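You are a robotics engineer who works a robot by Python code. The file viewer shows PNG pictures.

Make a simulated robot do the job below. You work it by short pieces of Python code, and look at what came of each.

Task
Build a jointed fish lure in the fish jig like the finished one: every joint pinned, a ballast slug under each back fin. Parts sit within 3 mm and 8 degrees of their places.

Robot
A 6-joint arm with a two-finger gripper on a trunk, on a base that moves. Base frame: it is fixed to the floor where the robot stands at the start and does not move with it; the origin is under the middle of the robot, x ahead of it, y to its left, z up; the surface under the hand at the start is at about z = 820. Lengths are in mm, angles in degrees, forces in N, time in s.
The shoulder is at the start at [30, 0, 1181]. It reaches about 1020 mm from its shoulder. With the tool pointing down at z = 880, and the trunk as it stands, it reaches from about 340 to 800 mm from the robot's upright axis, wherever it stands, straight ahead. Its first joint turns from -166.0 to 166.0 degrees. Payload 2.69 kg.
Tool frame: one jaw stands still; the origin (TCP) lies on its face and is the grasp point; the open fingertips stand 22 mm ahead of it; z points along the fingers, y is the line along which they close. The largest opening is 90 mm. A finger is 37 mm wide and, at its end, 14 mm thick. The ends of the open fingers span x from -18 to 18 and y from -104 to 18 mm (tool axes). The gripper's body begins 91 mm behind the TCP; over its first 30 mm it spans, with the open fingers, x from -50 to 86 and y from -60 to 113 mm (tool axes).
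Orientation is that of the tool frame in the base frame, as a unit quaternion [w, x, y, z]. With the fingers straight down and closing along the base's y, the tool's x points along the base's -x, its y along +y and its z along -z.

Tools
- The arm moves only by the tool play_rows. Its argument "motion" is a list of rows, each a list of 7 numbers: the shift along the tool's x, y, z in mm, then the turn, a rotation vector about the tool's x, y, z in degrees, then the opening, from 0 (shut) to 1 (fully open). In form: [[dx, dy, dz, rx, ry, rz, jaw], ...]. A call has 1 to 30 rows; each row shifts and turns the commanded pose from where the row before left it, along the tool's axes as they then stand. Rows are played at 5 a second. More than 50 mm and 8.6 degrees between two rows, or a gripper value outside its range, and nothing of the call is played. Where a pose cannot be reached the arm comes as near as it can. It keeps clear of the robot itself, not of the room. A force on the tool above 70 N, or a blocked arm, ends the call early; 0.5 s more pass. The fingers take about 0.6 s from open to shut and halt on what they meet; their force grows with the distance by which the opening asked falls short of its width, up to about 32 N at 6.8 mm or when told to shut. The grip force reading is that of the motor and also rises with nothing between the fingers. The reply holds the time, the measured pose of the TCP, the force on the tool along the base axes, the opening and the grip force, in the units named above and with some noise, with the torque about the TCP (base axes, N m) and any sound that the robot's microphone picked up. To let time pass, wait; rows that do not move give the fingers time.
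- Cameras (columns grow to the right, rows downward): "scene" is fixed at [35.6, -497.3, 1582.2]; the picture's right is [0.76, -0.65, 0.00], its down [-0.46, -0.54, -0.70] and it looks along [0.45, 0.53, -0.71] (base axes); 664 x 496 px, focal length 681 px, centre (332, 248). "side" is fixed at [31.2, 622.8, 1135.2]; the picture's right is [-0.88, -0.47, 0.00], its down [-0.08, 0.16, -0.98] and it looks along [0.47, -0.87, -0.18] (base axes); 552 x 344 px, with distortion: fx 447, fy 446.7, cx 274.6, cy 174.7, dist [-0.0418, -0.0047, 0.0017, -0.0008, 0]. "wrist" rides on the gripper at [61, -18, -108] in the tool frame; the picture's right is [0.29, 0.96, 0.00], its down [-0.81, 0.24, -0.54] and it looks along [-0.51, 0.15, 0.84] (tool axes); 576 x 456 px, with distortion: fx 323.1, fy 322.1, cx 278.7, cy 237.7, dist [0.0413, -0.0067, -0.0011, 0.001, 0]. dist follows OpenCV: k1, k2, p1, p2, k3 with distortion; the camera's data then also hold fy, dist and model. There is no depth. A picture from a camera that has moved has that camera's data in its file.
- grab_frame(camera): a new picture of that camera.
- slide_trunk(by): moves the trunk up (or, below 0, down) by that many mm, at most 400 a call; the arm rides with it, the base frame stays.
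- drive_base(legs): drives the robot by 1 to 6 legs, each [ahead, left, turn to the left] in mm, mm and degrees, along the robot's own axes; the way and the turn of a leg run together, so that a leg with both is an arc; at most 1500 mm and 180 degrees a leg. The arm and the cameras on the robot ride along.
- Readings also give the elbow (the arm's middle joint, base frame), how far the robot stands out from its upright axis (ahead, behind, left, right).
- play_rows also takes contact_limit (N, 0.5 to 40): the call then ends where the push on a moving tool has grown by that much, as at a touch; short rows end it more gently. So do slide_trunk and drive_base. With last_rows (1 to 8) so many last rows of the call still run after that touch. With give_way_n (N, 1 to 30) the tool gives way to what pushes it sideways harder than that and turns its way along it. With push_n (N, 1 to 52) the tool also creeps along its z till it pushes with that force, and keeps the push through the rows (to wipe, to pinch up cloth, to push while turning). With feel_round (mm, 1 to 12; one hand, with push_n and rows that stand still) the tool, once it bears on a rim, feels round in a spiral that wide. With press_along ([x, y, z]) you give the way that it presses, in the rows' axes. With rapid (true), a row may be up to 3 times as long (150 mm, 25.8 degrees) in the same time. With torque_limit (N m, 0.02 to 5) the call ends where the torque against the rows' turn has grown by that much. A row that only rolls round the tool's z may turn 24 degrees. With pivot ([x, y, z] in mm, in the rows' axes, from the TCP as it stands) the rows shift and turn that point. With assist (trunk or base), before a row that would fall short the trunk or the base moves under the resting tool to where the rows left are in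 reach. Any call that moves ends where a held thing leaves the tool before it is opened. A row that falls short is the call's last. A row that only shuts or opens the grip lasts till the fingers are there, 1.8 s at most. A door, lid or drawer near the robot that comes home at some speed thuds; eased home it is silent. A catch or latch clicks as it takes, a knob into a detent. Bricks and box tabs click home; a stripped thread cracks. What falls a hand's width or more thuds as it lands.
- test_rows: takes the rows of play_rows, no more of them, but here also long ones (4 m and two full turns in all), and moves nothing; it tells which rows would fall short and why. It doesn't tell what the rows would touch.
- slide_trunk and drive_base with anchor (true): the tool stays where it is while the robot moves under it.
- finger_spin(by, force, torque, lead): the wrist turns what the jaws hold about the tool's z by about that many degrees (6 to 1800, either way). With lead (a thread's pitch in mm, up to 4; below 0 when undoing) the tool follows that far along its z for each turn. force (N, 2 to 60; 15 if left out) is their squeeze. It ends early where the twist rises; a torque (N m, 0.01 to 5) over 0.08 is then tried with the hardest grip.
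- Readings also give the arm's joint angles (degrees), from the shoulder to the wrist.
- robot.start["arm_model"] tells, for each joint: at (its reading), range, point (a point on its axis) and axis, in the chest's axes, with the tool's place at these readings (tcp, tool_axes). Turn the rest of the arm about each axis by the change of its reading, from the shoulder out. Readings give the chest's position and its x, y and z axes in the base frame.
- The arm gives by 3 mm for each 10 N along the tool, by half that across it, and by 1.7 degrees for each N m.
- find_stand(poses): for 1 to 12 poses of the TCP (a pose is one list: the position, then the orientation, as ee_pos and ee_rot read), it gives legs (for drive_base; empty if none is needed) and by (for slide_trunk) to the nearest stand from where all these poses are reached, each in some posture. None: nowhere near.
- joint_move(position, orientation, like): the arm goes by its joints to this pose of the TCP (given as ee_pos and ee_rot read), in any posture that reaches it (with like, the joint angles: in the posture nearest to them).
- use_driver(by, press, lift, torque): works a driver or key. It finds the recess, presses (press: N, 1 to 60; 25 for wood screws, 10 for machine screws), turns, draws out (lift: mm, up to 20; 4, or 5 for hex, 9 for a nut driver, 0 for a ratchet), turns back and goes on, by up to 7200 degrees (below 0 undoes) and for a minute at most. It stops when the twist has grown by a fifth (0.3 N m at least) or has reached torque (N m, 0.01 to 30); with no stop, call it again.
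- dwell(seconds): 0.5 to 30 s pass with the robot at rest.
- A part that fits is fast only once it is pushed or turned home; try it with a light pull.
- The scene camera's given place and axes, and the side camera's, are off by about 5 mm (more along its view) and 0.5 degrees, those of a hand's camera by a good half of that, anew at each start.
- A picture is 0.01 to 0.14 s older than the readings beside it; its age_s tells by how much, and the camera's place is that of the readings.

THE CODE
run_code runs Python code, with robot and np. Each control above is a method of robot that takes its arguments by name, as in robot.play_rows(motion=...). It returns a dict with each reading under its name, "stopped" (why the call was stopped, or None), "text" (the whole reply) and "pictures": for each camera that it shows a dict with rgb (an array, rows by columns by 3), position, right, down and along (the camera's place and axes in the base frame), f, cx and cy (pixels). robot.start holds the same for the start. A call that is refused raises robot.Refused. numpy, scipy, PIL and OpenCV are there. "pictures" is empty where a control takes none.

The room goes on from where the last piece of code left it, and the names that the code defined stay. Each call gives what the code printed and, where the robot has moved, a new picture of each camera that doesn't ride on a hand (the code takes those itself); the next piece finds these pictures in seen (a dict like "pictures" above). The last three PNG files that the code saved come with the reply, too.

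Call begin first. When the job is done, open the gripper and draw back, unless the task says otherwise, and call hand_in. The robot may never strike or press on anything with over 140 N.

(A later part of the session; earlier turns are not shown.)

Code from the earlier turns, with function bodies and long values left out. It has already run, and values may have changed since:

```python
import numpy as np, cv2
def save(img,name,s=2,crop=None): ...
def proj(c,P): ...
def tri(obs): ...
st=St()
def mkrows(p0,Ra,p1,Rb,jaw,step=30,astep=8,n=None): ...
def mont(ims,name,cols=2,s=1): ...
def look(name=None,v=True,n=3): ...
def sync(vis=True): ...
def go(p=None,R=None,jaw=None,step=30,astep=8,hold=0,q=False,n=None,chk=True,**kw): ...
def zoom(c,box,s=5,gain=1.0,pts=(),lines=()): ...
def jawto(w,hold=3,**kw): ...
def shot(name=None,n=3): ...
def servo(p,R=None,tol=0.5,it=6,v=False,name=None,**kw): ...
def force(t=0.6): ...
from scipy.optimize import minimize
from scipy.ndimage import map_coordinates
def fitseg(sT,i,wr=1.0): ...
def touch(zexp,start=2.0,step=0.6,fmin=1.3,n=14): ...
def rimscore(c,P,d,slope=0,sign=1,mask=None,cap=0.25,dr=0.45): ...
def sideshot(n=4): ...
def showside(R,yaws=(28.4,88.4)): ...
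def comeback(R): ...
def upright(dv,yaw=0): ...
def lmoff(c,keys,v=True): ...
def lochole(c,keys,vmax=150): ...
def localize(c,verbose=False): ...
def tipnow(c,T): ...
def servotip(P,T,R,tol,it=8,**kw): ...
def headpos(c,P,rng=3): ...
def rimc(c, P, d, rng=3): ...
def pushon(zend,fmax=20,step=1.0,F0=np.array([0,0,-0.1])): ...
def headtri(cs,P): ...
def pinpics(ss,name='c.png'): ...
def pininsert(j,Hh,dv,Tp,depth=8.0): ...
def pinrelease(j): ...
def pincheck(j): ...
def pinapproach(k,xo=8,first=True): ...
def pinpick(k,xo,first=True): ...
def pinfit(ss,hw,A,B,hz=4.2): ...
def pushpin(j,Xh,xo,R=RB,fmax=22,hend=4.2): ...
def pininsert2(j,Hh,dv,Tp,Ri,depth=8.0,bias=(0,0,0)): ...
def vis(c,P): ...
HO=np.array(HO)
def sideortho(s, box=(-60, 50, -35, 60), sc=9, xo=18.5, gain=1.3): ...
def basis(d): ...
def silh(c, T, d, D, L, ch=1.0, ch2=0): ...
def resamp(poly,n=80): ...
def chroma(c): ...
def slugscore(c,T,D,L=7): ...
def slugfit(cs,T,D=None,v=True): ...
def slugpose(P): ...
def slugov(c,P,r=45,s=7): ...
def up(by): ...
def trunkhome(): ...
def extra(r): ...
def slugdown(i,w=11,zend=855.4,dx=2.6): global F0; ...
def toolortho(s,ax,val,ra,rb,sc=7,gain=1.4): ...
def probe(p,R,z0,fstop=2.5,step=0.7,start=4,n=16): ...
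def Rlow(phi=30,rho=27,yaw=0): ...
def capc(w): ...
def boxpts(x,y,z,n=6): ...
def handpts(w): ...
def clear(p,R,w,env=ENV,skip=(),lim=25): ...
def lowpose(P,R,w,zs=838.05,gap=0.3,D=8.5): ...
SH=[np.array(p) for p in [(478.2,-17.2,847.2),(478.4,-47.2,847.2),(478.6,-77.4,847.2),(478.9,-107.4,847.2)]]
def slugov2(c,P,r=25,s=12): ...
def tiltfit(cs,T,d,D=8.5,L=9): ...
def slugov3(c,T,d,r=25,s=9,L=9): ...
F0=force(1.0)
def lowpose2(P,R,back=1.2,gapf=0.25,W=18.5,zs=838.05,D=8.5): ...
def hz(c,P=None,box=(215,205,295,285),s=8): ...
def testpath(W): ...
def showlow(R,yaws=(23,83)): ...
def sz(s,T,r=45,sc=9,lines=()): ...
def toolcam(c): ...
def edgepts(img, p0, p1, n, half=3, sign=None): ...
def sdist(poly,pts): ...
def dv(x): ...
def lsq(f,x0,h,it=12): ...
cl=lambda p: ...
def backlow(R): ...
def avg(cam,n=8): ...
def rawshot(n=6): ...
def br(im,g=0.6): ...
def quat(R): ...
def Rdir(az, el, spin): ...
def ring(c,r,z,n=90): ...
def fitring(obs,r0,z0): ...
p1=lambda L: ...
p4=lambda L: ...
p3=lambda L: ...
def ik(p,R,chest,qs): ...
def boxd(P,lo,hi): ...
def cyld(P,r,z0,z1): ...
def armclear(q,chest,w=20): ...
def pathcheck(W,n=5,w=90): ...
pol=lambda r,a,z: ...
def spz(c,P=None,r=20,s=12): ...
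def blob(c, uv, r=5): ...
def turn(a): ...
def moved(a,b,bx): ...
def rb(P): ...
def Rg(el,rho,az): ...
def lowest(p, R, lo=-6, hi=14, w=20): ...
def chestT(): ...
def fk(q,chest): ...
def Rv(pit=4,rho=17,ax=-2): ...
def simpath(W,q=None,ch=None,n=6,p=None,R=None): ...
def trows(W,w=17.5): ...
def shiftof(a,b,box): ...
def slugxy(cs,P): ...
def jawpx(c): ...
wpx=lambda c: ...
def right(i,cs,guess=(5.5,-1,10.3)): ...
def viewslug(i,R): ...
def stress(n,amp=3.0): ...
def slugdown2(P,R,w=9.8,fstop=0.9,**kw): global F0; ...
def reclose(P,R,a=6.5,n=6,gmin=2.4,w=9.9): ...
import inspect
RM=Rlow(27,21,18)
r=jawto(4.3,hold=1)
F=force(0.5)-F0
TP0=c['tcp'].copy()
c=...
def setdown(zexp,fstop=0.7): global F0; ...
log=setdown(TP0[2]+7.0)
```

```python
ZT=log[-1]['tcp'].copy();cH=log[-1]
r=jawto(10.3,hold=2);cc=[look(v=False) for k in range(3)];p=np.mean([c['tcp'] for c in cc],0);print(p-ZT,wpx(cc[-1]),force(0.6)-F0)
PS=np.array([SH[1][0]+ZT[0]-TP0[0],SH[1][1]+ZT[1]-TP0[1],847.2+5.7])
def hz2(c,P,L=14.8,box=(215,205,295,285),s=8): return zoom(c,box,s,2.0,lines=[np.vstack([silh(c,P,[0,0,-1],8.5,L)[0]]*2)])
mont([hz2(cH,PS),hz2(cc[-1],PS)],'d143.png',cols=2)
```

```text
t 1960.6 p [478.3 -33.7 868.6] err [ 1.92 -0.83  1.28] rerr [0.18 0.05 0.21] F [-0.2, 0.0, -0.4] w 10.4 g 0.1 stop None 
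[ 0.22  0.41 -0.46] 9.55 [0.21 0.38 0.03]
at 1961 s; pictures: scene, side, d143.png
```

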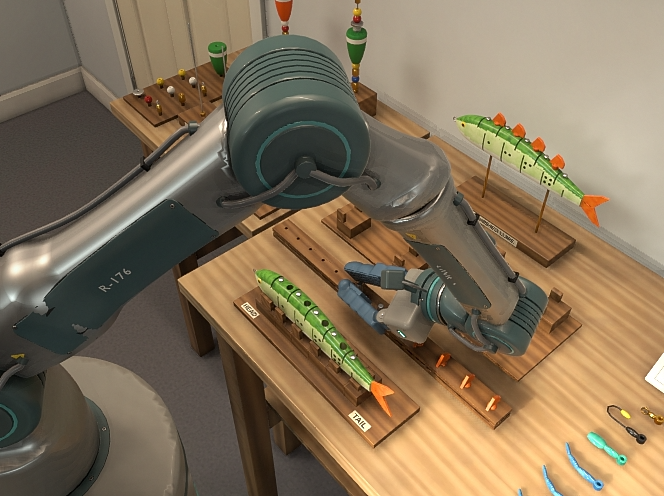

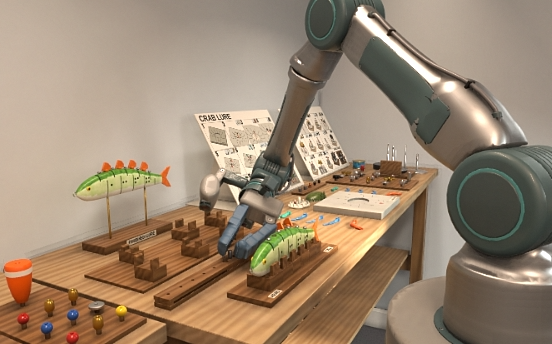

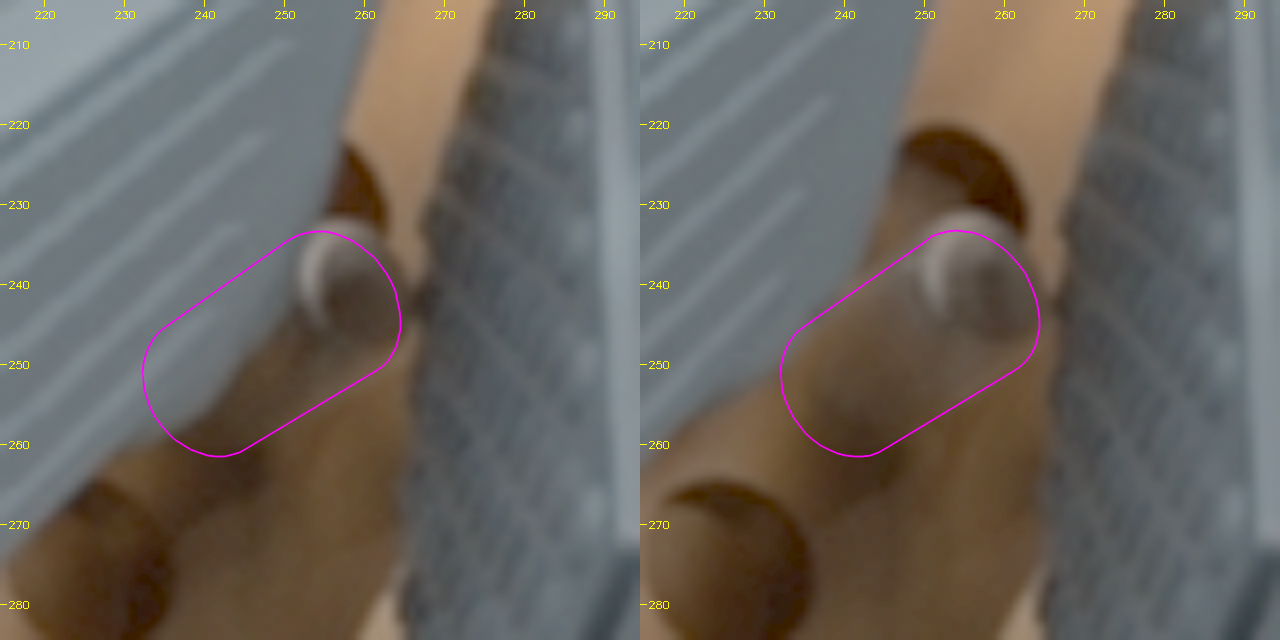

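```python
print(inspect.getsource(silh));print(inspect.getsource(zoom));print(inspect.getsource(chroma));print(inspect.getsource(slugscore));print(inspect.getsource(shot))
c=look(v=False,n=14);cS=c
a=zoom(c,(222,220,278,276),12,2.6)
ch=chroma(c)[220:276,222:278];ch=(ch-ch.min())/(ch.max()-ch.min())
import cv2
b=cv2.resize((ch*255).astype(np.uint8),None,fx=12,fy=12,interpolation=cv2.INTER_CUBIC)
from PIL import Image
print(type(a))
mont([a,Image.fromarray(np.dstack([b]*3)) if isinstance(a,Image.Image) else np.dstack([b]*3)],'d144.png',cols=2)
```

```text
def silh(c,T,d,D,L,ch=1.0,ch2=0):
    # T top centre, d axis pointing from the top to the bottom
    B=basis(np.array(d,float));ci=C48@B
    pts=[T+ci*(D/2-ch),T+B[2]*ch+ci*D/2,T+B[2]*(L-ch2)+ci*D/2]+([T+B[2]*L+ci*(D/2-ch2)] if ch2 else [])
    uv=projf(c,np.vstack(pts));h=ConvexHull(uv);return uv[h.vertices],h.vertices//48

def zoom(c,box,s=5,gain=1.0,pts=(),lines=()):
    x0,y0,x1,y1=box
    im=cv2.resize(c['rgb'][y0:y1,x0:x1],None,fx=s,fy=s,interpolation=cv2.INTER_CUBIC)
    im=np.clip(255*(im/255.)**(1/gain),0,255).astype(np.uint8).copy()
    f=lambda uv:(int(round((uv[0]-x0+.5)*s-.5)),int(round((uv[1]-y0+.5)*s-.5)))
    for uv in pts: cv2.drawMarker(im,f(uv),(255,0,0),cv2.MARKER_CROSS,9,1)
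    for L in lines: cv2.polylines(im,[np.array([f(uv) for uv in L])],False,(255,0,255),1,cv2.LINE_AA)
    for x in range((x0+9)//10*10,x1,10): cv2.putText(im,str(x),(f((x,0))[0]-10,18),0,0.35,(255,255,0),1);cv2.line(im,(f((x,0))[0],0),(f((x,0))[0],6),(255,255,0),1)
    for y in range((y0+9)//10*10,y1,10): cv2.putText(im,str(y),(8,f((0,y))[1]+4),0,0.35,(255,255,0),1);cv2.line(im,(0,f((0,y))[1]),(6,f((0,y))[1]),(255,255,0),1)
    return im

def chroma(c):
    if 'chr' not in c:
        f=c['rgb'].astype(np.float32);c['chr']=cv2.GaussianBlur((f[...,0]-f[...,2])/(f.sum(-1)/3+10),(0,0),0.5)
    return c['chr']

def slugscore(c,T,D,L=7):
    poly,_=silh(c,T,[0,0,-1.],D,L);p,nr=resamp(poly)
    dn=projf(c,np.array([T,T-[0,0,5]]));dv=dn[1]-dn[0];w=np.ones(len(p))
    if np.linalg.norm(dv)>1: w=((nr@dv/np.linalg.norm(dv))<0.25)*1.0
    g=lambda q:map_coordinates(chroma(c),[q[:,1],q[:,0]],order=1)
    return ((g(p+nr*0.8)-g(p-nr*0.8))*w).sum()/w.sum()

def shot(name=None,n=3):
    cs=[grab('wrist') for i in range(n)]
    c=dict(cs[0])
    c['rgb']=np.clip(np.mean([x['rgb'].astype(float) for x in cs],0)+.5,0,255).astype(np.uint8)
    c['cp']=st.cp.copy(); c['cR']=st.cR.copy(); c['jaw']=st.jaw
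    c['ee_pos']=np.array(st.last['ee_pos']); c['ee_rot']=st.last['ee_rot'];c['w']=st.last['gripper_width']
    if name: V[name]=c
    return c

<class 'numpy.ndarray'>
at 1961 s; pictures: d144.png
```

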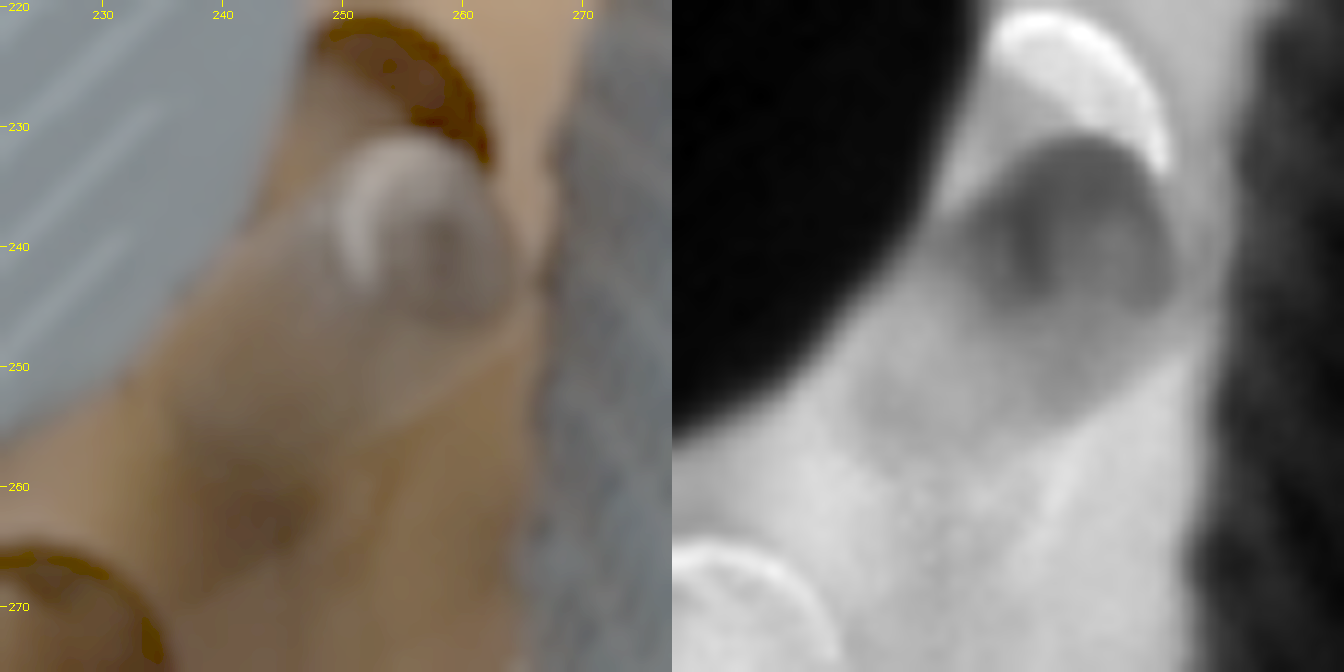

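```python
up(4);up(12);sync();trunkhome()
def viewP(P,R,ds=((70,42),(40,38),(8,38),(-25,45))):
    go([st.cp[0],st.cp[1],max(st.cp[2],P[2]+45)],q=True);jawto(35,q=True)
    return [servo([P[0]+6.5,P[1]+d,P[2]+z],R,tol=3) for d,z in ds]
def fit3(cs,P,D=8.3):
    cs=[c for c in cs if 25<proj(c,P)[0][1]<430]
    o=minimize(lambda x:-np.mean([slugscore(c,P+x,D,L=3) for c in cs]),[0,0,0],method='Nelder-Mead',options=dict(xatol=.01,fatol=1e-6,initial_simplex=np.vstack([np.zeros(3),np.eye(3)*.6])));return P+o.x
cs=viewP(PS,RM)
P3=fit3(cs,PS);print(PS,P3)
mont([slugov2(c,P3) for c in cs],'v145.png',cols=2)
```

```text
servo [486.85  36.12 894.52] e [ 1.41 -0.56 -0.38] rot [-0.17 -0.1  -0.2 ] n 157 194 sd 0.18 it 0 F [0.33, 0.96, 0.1] w 34.1
servo [485.76   6.7  892.24] e [0.32 0.02 1.34] rot [-0.13 -0.15 -0.27] n 143 171 sd 0.16 it 0 F [-0.15, -0.65, 0.14] w 34.1
servo [485.84 -24.88 891.44] e [0.41 0.44 0.54] rot [-0.11 -0.09 -0.23] n 149 146 sd 0.15 it 0 F [-0.14, -0.67, 0.3] w 34.1
servo [485.3  -57.38 897.62] e [-0.14  0.94 -0.28] rot [-0.18 -0.17 -0.23] n 152 161 sd 0.13 it 0 F [-0.28, -0.49, 0.33] w 34.1
[478.94 -33.32 852.9 ] [478.3  -33.71 855.73]
at 1970 s; pictures: scene, side, v145.png
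```

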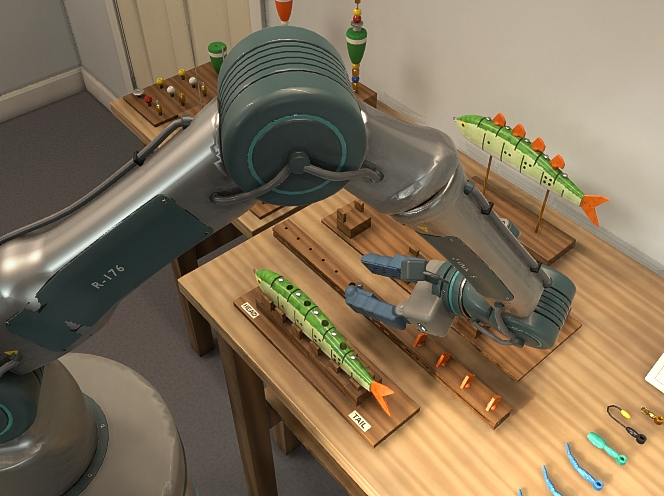

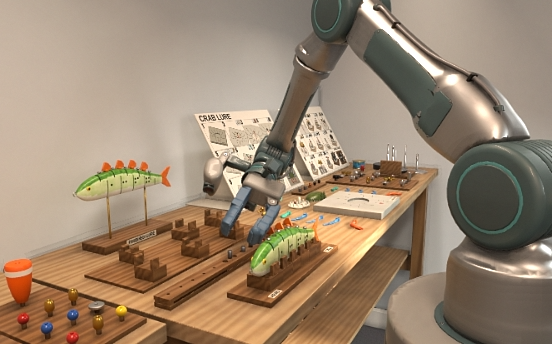

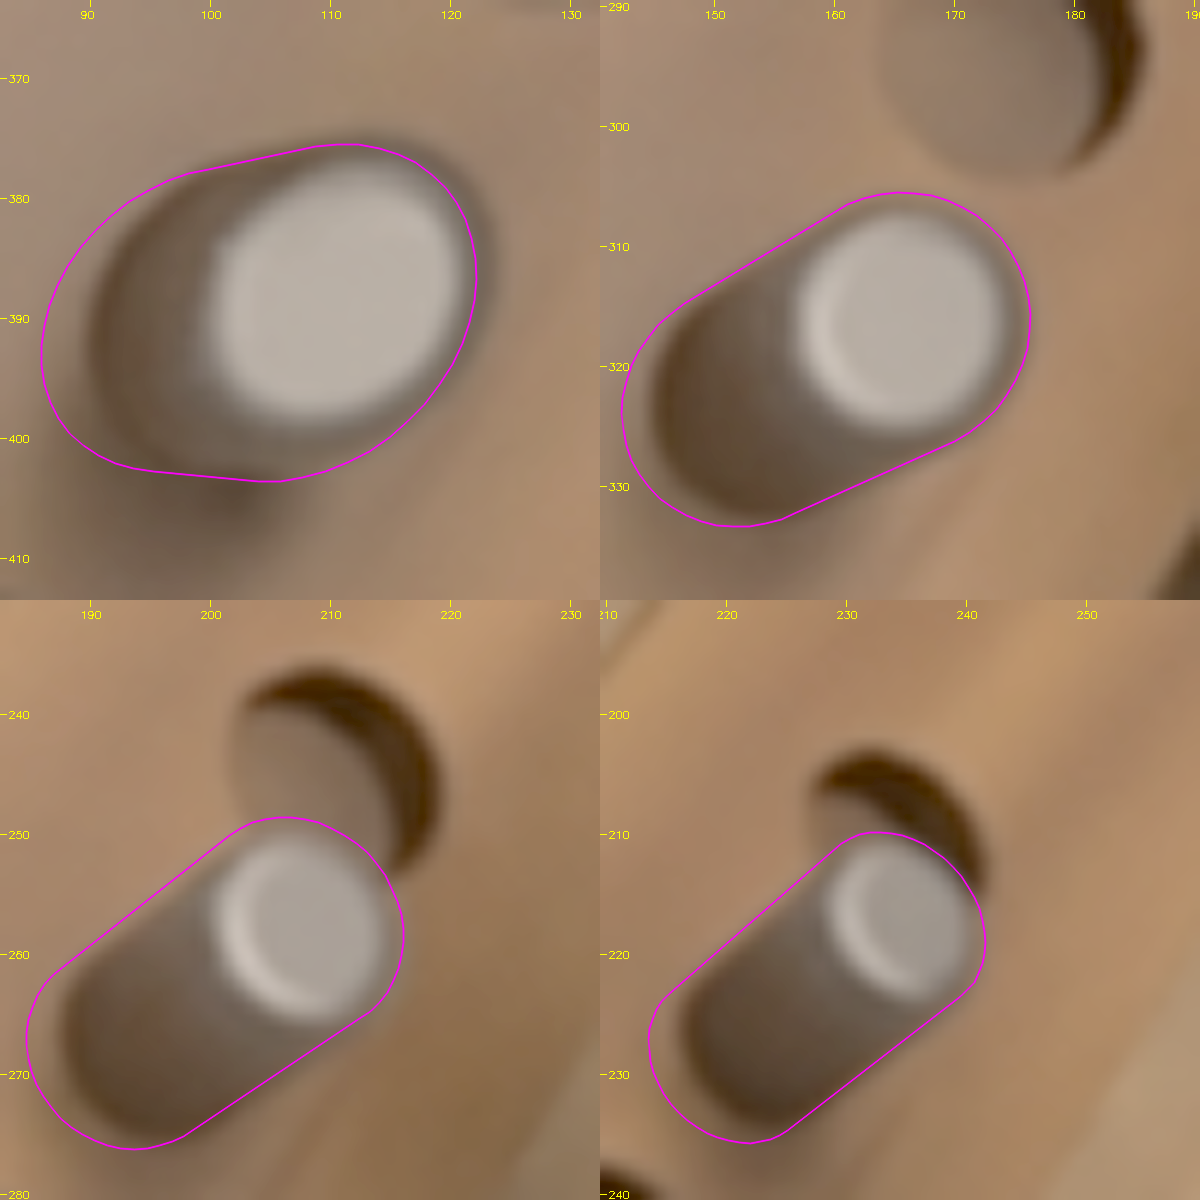

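```python
def redness(c):
    if 'red' not in c:
        f=c['rgb'].astype(np.float32);c['red']=cv2.GaussianBlur(f[...,0]-f[...,2],(0,0),0.4)
    return c['red']
def fullscore(c,x,y,L,D,ch,zb=838.05):
    poly,_=silh(c,np.array([x,y,zb+L]),[0,0,-1.],D,L,ch,ch);p,nr=resamp(poly)
    g=lambda q:map_coordinates(redness(c),[q[:,1],q[:,0]],order=1)
    return np.mean(np.clip(g(p+nr*0.7)-g(p-nr*0.7),-10,18))
def standfit(cs,P,free=True,L0=14.8,D0=8.5,ch0=1.0):
    if free:
        f=lambda x:-np.mean([fullscore(c,*x) for c in cs]);x0=np.array([P[0],P[1],L0,D0,ch0])
    else:
        f=lambda x:-np.mean([fullscore(c,*x,L0,D0,ch0) for c in cs]);x0=np.array([P[0],P[1]])
    o=minimize(f,x0,method='Nelder-Mead',options=dict(xatol=.01,fatol=1e-4,initial_simplex=np.vstack([x0,x0+np.eye(len(x0))*.4])));return o.x,-o.fun
x,s=standfit(cs,PS);print(x,s)
for c in cs: print(standfit([c],x,False,*x[2:]))
print(tri([(c,uv) for c,uv in zip(cs,[(110.5,388.2),(164.6,316.3),(206.8,258),(234.2,217.3)])]) if 1 else '')
def ovs(c,x,r=25,s=12):
    P=np.array([x[0],x[1],838.05+x[2]]);uv=proj(c,P-[0,0,7])[0];return zoom(c,tuple(np.r_[uv-r,uv+r].astype(int)),s,1.7,lines=[np.vstack([silh(c,P,[0,0,-1],x[3],x[2],x[4],x[4])[0]]*2)])
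mont([ovs(c,x) for c in cs+[cS,cH]],'v146.png',cols=3)
```

```text
[478.83 -33.11  16.17   8.5    1.35] 10.338860511779785
(array([478.92, -32.95]), np.float64(7.4023003578186035))
(array([478.73, -33.29]), np.float64(11.085776329040527))
(array([478.85, -33.22]), np.float64(11.159765243530273))
(array([478.83, -32.65]), np.float64(12.407247543334961))
(array([478.46, -33.22, 853.42]), [1.5, 1.0, 0.4, 0.4])
at 1970 s; pictures: v146.png
```

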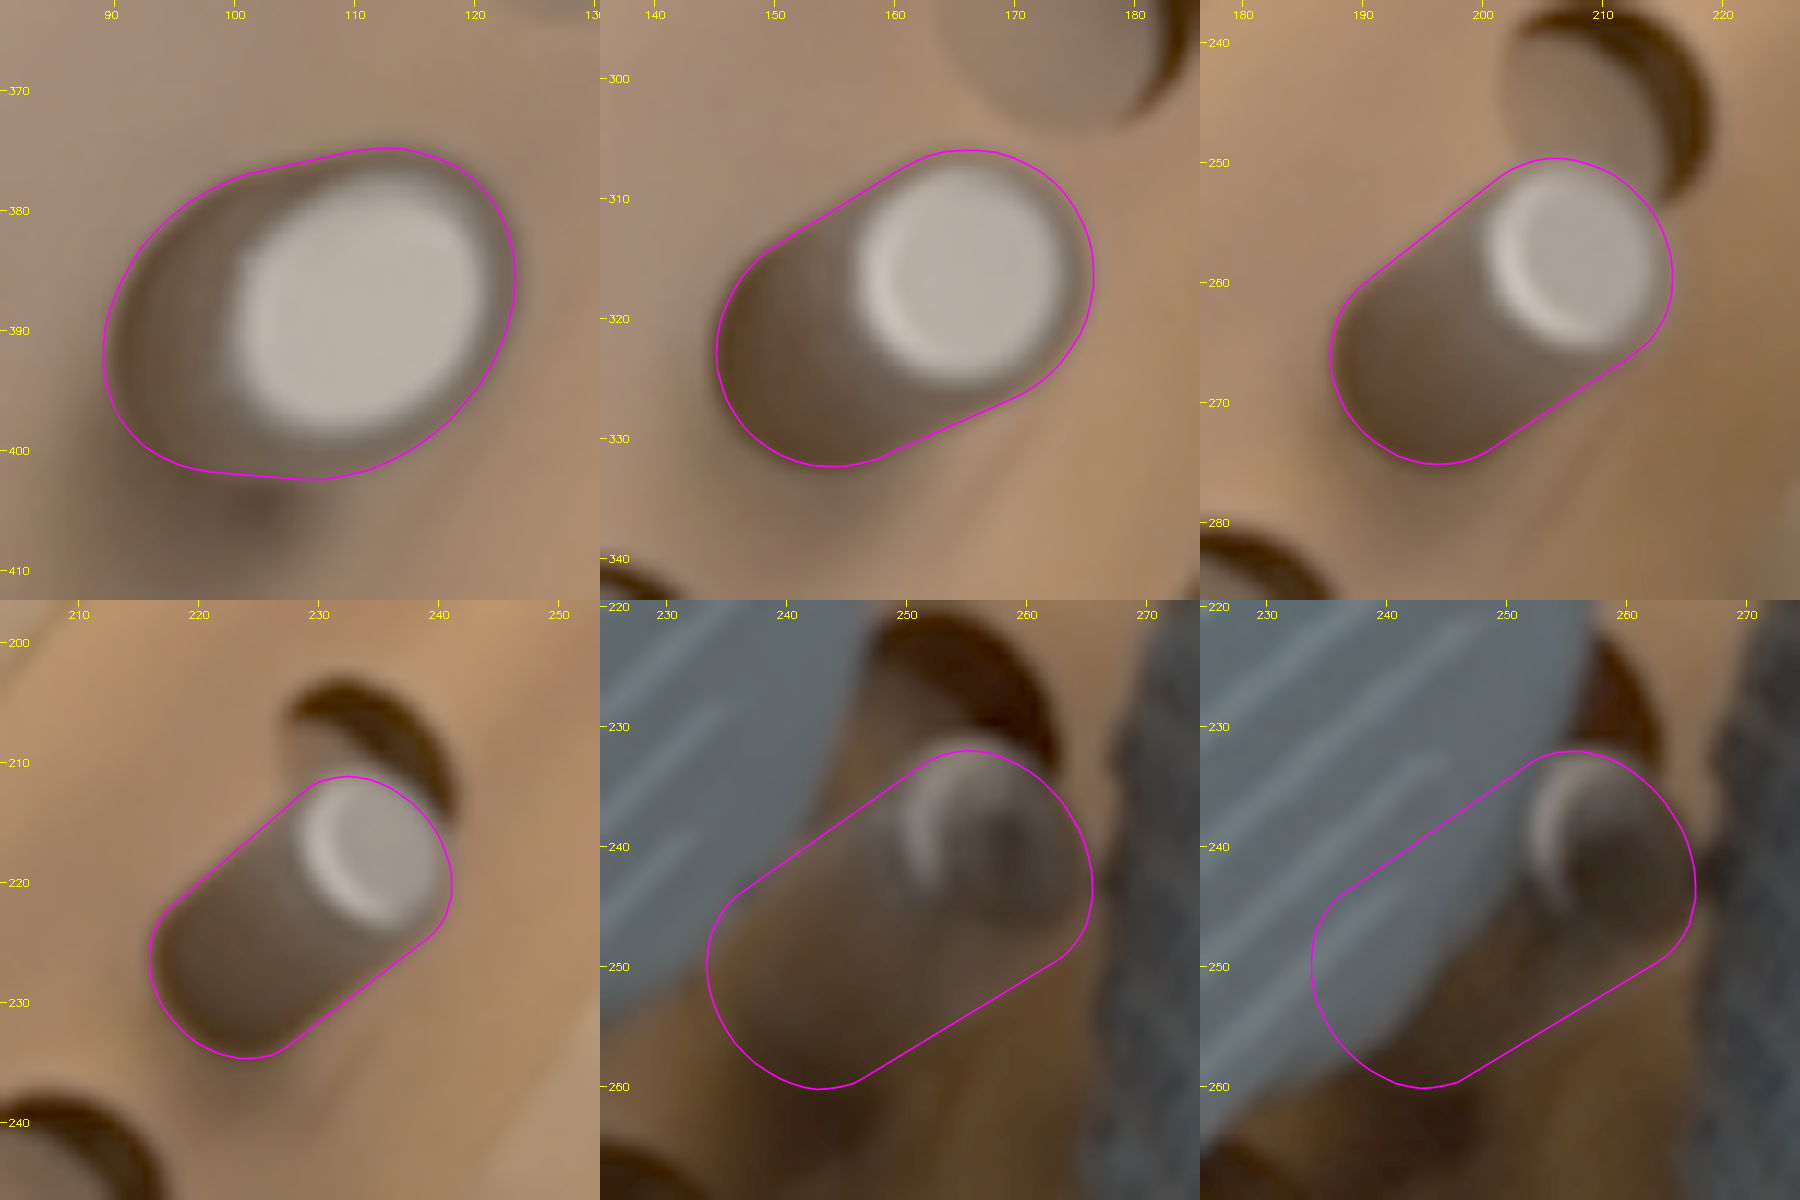

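```python
PS=np.array([478.83,-33.11,838.05]); print(HO)
TB=RM.T@np.array([2.0,0.12,-28.5]);print('TB',TB)
RF=Rlow(27,21,-30)
for i in range(4):
    p=np.array(HO[i])-RF@TB+[0,0,-3];print(i,p,clear(p,RF,6.5,lim=15))
p=np.array(HO[1])-RF@TB
rows=mkrows(st.cp,st.cR,np.array([478,-47,960.]),RM,st.jaw,50,8,None)+mkrows(np.array([478,-47,960.]),RM,p+[0,0,30],RF,st.jaw,50,8,None)+mkrows(p+[0,0,30],RF,p,RF,st.jaw,50,8,None)
print(robot.test_rows(motion=rows)['text'])
```

```text
[[ 374.17  -10.94  904.9 ]
 [ 374.36  -47.25  905.19]
 [ 374.03  -82.66  898.78]
 [ 373.87 -118.23  887.63]]
TB [-24.56  -8.4   11.95]
0 [372.74  -9.54 930.4 ] [('fixed', 'fish', -2.7), ('fixedback', 'fish', 4.2), ('moving', 'fish', -1.3)]
1 [372.93 -45.85 930.69] [('fixed', 'fish', -2.4), ('fixedback', 'fish', 4.5), ('moving', 'fish', -1.0)]
2 [372.6  -81.25 924.28] [('fixed', 'fish', -8.8), ('fixed', 'fish2', 14.3), ('fixedback', 'fish', 0.8), ('fixedback', 'fish2', 14.9), ('moving', 'fish', -7.5)]
3 [ 372.44 -116.83  913.13] [('fixed', 'fish', -1.6), ('fixed', 'fish2', -5.7), ('fixedback', 'fish', 10.9), ('fixedback', 'fish2', 2.2), ('moving', 'jigblk', 13.1), ('moving', 'fish', 2.6), ('moving', 'fish2', -5.7)]
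every row is in reach
at 1970 s; pictures: scene, side
```

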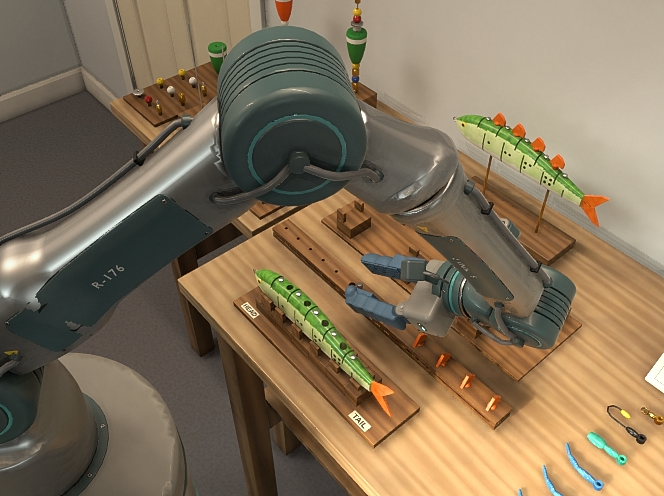

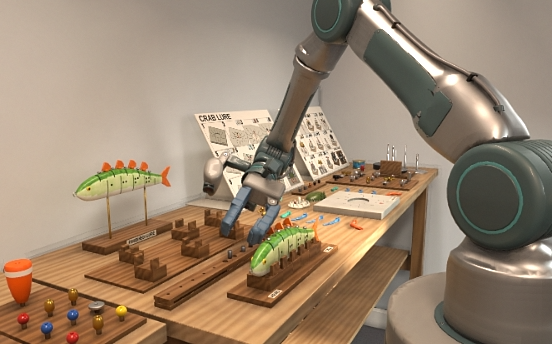

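```python
go([st.cp[0],st.cp[1],965],q=True);jawto(6.5,q=True);go([478,-47,965],RM,q=True);go(p+[0,0,32],RF,q=True,astep=6);print(st.last['joints'] if 'joints' in st.last else [k for k in st.last]);sync()
def holeov(c,i,TBv=None,box=(215,215,295,295),s=8):
    H=np.array(HO[i]);sl=[-0.08,0.08,0.25,0.36][i];th=np.linspace(0,2*np.pi,40);ring=H+np.c_[np.cos(th),np.sin(th),sl*np.sin(th)]*4.7
    L=[proj(c,ring)]
    if TBv is not None:
        B=c['tcp']+c['tR']@TBv;L.append(np.vstack([silh(c,B+[0,0,16],[0,0,-1],8.5,16,1.3,1.3)[0]]*2))
    return zoom(c,box,s,1.8,lines=L)
cs=[servo(p+[0,0,h],RF,tol=0.8) for h in (20,10,4)]
mont([holeov(c,1,TB) for c in cs],'h148.png',cols=3);save(cs[-1]['rgb'],'h148w.png',2)
```

```text
['stopped', 'text', 'time_s', 'ee_pos', 'ee_rot', 'contact_force', 'wrist_torque', 'gripper_width', 'grip_force', 'joint angles', 'elbow', "joints allow a turn about the tool's z of", 'trunk travel left (down, up)', 'robot x, y, heading', 'stands out', 'chest position', 'chest axes', 'stops so far', 'pictures']
servo [372.69 -46.15 954.04] e [-0.24 -0.31  0.35] rot [-0.03 -0.21  0.1 ] n 227 82 sd 0.2 it 2 F [0.26, 0.2, -0.2] w 7.1
servo [373.06 -45.2  943.2 ] e [ 0.12  0.64 -0.48] rot [-0.06 -0.25  0.15] n 200 87 sd 0.19 it 0 F [0.57, 0.04, 0.23] w 7.1
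servo [373.19 -46.1  937.93] e [ 0.26 -0.26  0.25] rot [-0.06 -0.22  0.07] n 197 93 sd 0.2 it 0 F [-0.31, -0.29, -0.33] w 7.1
at 1979 s; pictures: scene, side, h148.png, h148w.png
```

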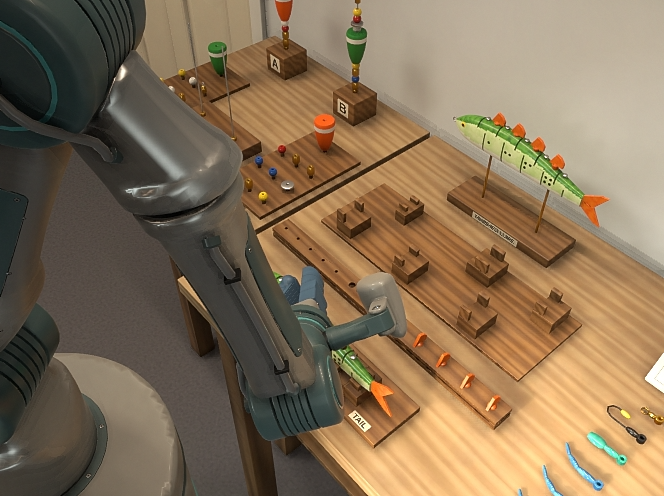

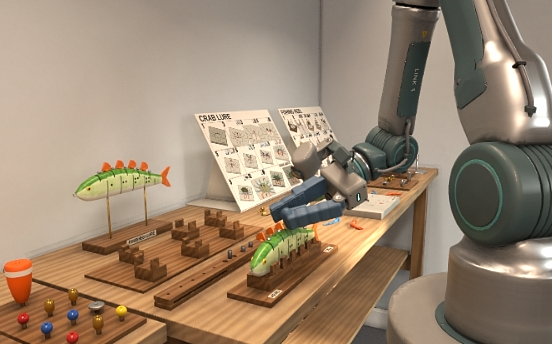

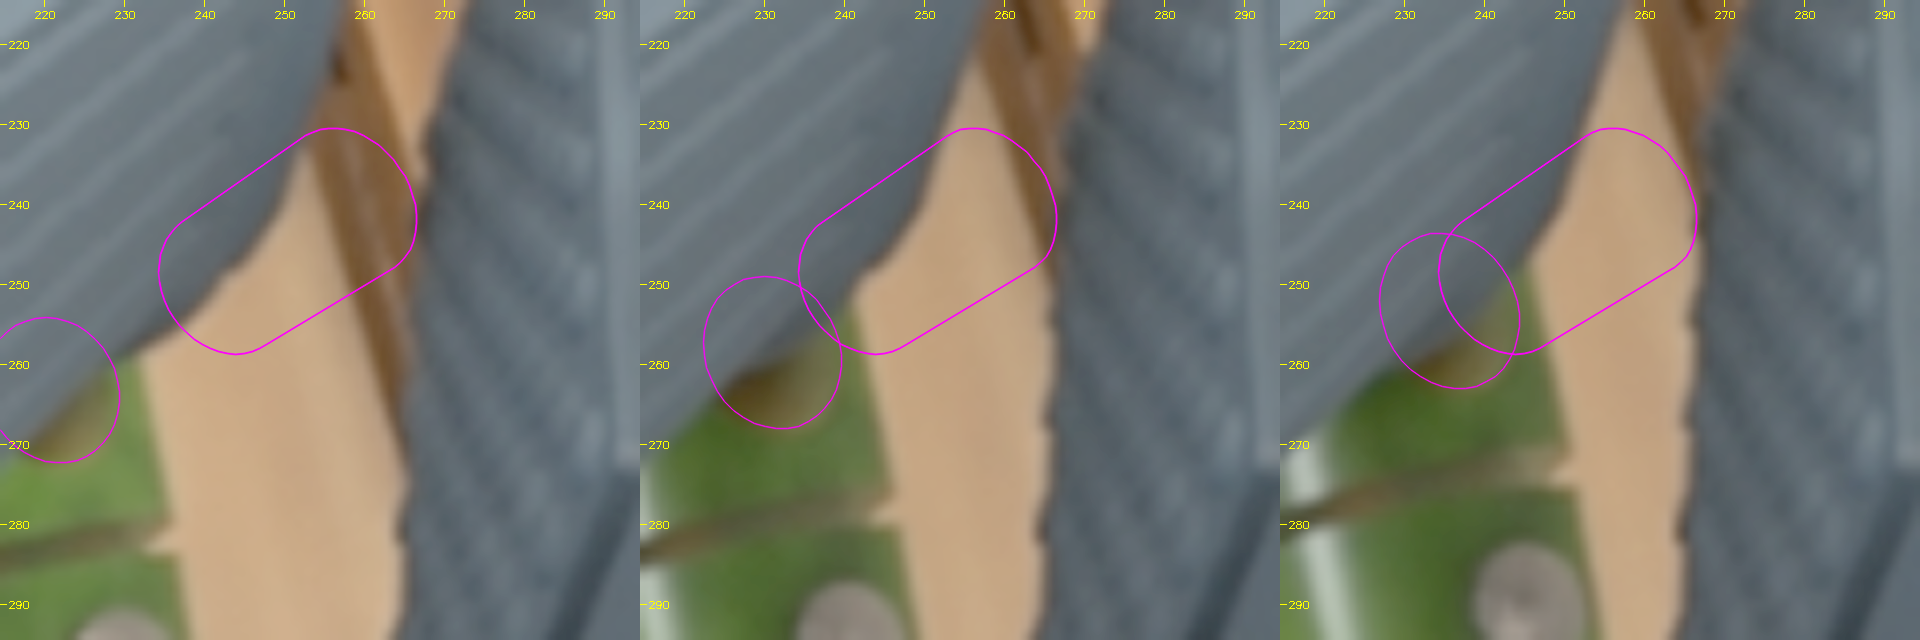

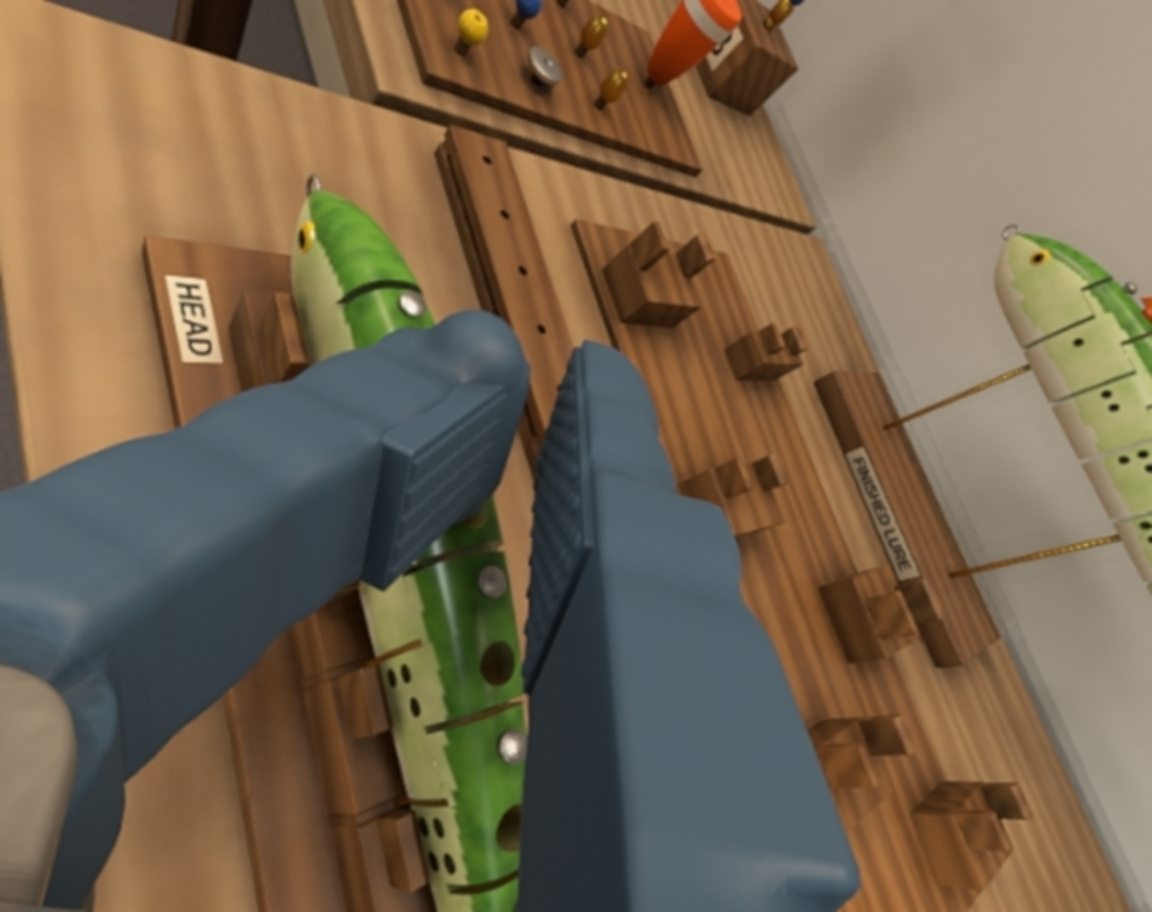

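```python
go(st.cp+[0,0,6],q=True);jawto(28,q=True)
def holeov2(c,i,r=18,s=14):
    uv=proj(c,np.array(HO[i]))[0];return holeov(c,i,None,tuple(np.r_[uv-r,uv+r].astype(int)),s)
ims=[];CH=[]
for i in range(4):
    p=np.array(HO[i])-RF@TB
    if i in (0,1): go([p[0],p[1],max(st.cp[2],p[2]+14)],q=True)
    else: go([p[0],p[1],st.cp[2]],q=True)
    c=servo(p+[0,0,10],RF,tol=1.5);c=look(v=False,n=6);CH.append(c);ims.append(holeov2(c,i))
mont(ims,'h149.png',cols=2)
```

```text
>> ['out of reach, approached as far as the arm can: row 2 (row 2: joint 3 at its end (1 is at the shoulder); short by 9.0 mm and 0.0 degrees)']
 t 1981.9 p [373.6 -18.6 947.3] err [ 0.86 -9.06 -0.1 ] rerr [-0.18 -0.04 -0.21] F [-1.0, -0.3, -0.3] w 27.9 g 0.0 stop None 
Traceback (most recent call last):
  File "code178", line 7, in <module>
    if i in (0,1): go([p[0],p[1],max(st.cp[2],p[2]+14)],q=True)
                   ~~^^^^^^^^^^^^^^^^^^^^^^^^^^^^^^^^^^^^^^^^^^
  File "code23", line 29, in go
    rep(r);st.cp,st.cR=mp,mR; raise Short('pose off')
                              ^^^^^^^^^^^^^^^^^^^^^^^
Short: pose off
at 1982 s; pictures: scene, side
```

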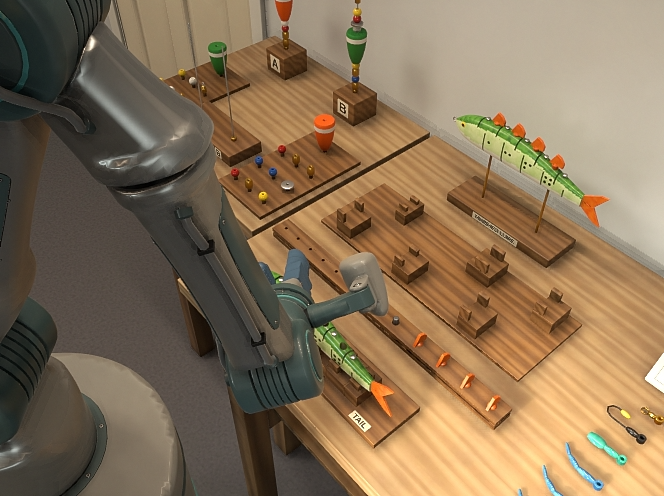

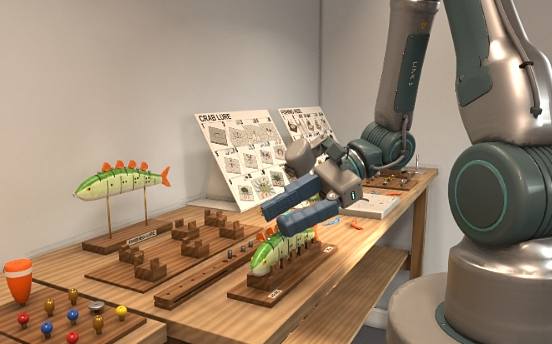

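```python
print(st.last['joint angles'],st.last['trunk travel left (down, up)'])
sync();ims=[];CH={}
RFs=[Rlow(27,21,-18),RF,RF,RF]
for i in (1,2,3,0):
    R_=RFs[i];p=np.array(HO[i])-R_@TB
    go([st.cp[0],st.cp[1],max(st.cp[2],p[2]+14)],q=True);go([p[0],p[1],st.cp[2]],R_,q=True)
    c=servo(p+[0,0,10],R_,tol=1.5);c=look(v=False,n=6);CH[i]=c;ims.append(holeov2(c,i));print(st.last['joint angles'])
mont(ims,'h150.png',cols=2)
```

```text
[99.1, 17.2, 0.0, 147.0, 79.6, 66.8, -6.3] [-90.0, 450.0]
servo [372.64 -47.19 944.2 ] e [-0.29 -1.35  0.51] rot [0.3  0.27 0.29] n 213 104 sd 0.18 it 0 F [-0.27, -0.1, 0.27] w 27.9
[103.0, 19.4, 0.0, 143.3, 74.7, 68.5, -4.4]
servo [373.27 -82.16 937.88] e [ 0.67 -0.91  0.6 ] rot [0.37 0.24 0.33] n 213 108 sd 0.18 it 0 F [0.14, 0.27, 0.04] w 27.9
[106.8, 22.5, 0.0, 139.1, 70.8, 69.9, -3.7]
servo [ 372.56 -116.42  925.54] e [ 0.12  0.41 -0.59] rot [0.38 0.22 0.29] n 221 70 sd 0.11 it 0 F [0.12, 0.45, -0.22] w 27.9
[110.1, 26.3, 0.0, 134.7, 67.6, 71.1, -3.6]
servo [373.16  -9.1  942.83] e [ 0.68  0.76 -0.56] rot [0.13 0.12 0.18] n 214 130 sd 0.16 it 0 F [-0.46, -0.08, -0.32] w 27.9
[96.8, 20.8, 0.0, 140.6, 69.2, 70.4, -4.0]
at 1990 s; pictures: scene, side, h150.png
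```

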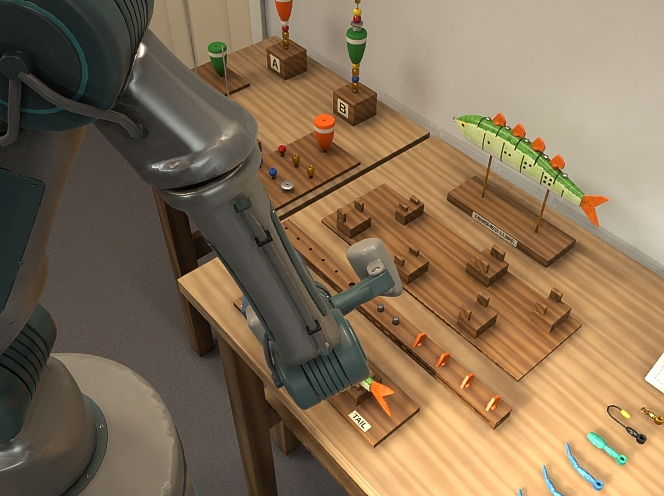

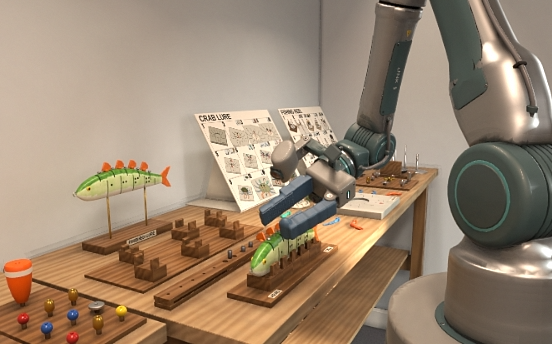

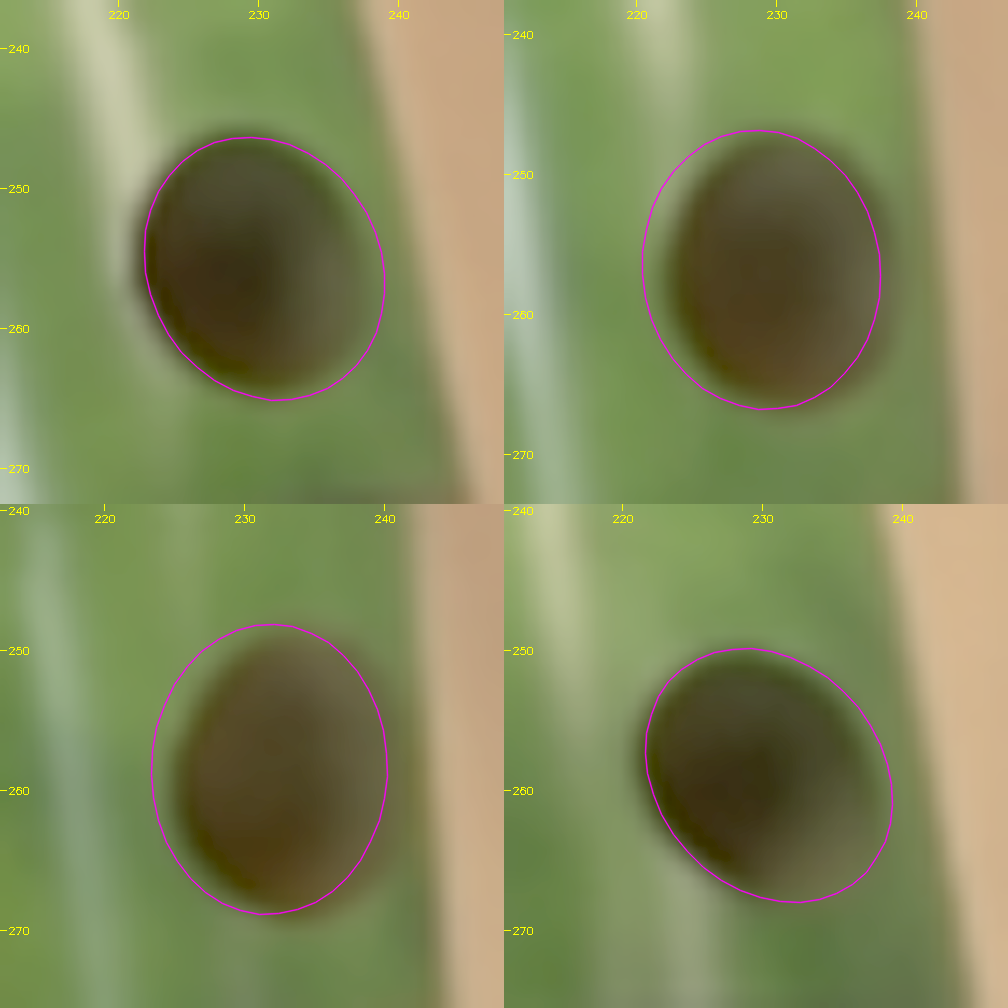

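```python
def regrip_down(PS,R,dz=1.3,w=10.3):
    global F0
    Q=R@RM.T
    nh=R[:,1].copy();nh[2]=0;nh/=np.linalg.norm(nh)
    t=PS-Q@np.array([2.46,0.27,-29.8])+nh*(0.38*dz+0.4)-[0,0,dz];print('target',t,clear(t,R,w,lim=8))
    go([st.cp[0],st.cp[1],max(st.cp[2],960)],q=True);jawto(w+6,hold=1,q=True);jawto(w,q=True);go([t[0],t[1],st.cp[2]],R,q=True,astep=6);sync();go(t+[0,0,30],R,q=True)
    c=servo(t+[0.35,0.35,16],R,tol=(0.3,0.4,0.9),contact_limit=4,it=12)
    F0=force(1.5);z=np.mean([c['tcp'][2],look(v=False)['tcp'][2]]);log=[c];s=''
    while z>t[2]+0.25:
        step=3 if z>t[2]+4.5 else (1.2 if z>t[2]+1.6 else 0.45);up(-step);F=force(0.5)-F0;c=look(v=False,n=4);log.append(c);z=0.4*(z-step)+0.6*c['tcp'][2]
        s+=' %.1f:%.1f'%(c['tcp'][2]-t[2],F[2])
        if np.linalg.norm(F)>1.5: break
    print(s,'| off',c['tcp']-t,F,wpx(c));return log
def hz3(c,B,box=(222,215,282,275),s=10,d=None):
    d=np.array([0,0,-1.]) if d is None else d
    return zoom(c,box,s,2.0,lines=[np.vstack([silh(c,B-16*d,d,8.5,16,1.3,1.3)[0]]*2)])
log=regrip_down(PS,RM)
mont([hz3(c,PS) for c in log[-3:]],'d151.png',cols=3)
```

```text
target [477.22 -33.1  866.55] [('fixed', 'strip', 4.4), ('moving', 'strip', 4.1)]
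servo [477.76 -32.4  883.23] e [0.19 0.36 0.68] rot [-0.14  0.09  0.13] n 129 138 sd 0.15 it 10 F [0.03, -0.36, -0.4] w 10.0
 12.9:0.3 10.7:0.3 7.5:0.4 4.2:0.5 2.8:0.4 2.1:0.1 0.7:0.1 0.3:0.5 0.0:0.1 | off [1.04 0.82 0.02] [ 0.11 -0.11  0.12] 8.54
at 2017 s; pictures: scene, side, d151.png
```

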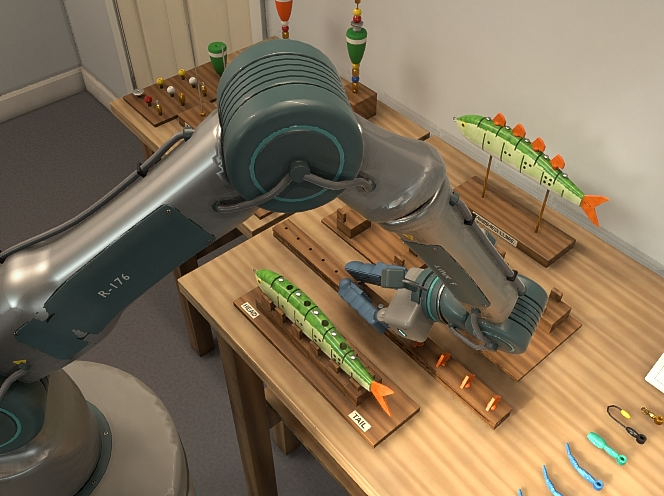

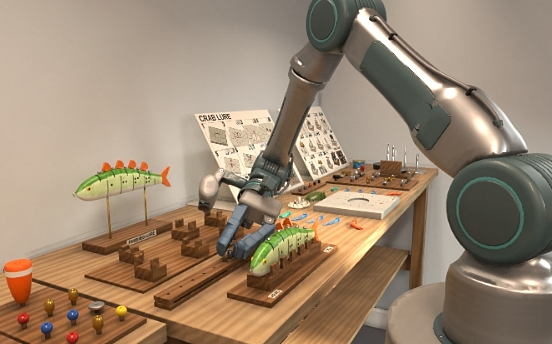

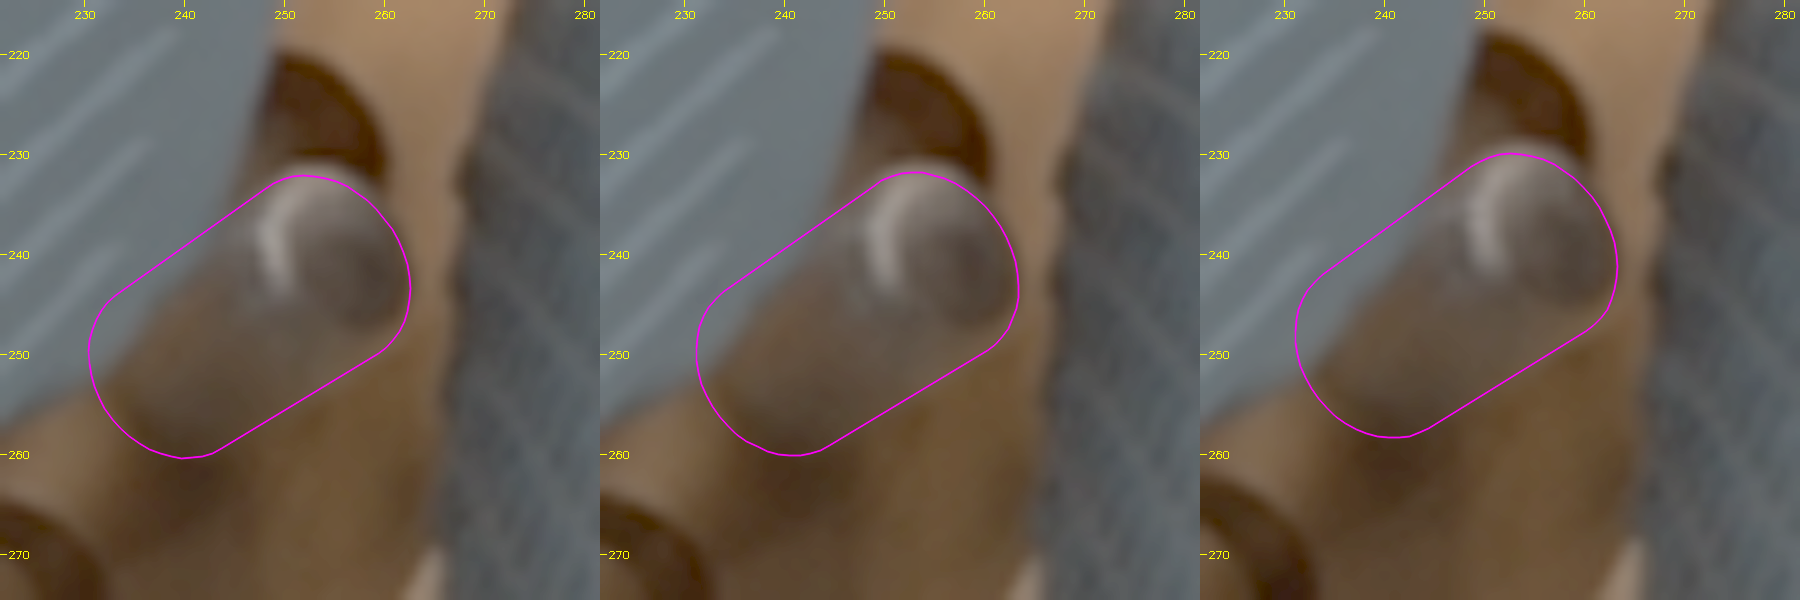

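```python
t=np.array([477.22,-33.1,866.55])
def meanpose(k=3,n=2):
    ps=[]
    for j in range(k):
        go(hold=1,q=True);c=look(v=False,n=n);ps.append(c['tcp'])
    return np.mean(ps,0),np.std(ps,0),c
st.cp=log[-1]['tcp'].copy();go(st.cp+[-0.6,-0.5,0.0],hold=1,q=True)
m,sd,c=meanpose();print(m-t,sd)
st.cp=m.copy();go(t,hold=1,q=True);m,sd,c1=meanpose();print(m-t,sd)
mont([hz3(c,PS),hz3(c1,PS)],'d152.png',cols=2)
```

```text
[-0.16  0.19 -0.27] [0.06 0.02 0.11]
[-0.13  0.2  -0.3 ] [0.07 0.05 0.06]
at 2021 s; pictures: scene, side, d152.png
```

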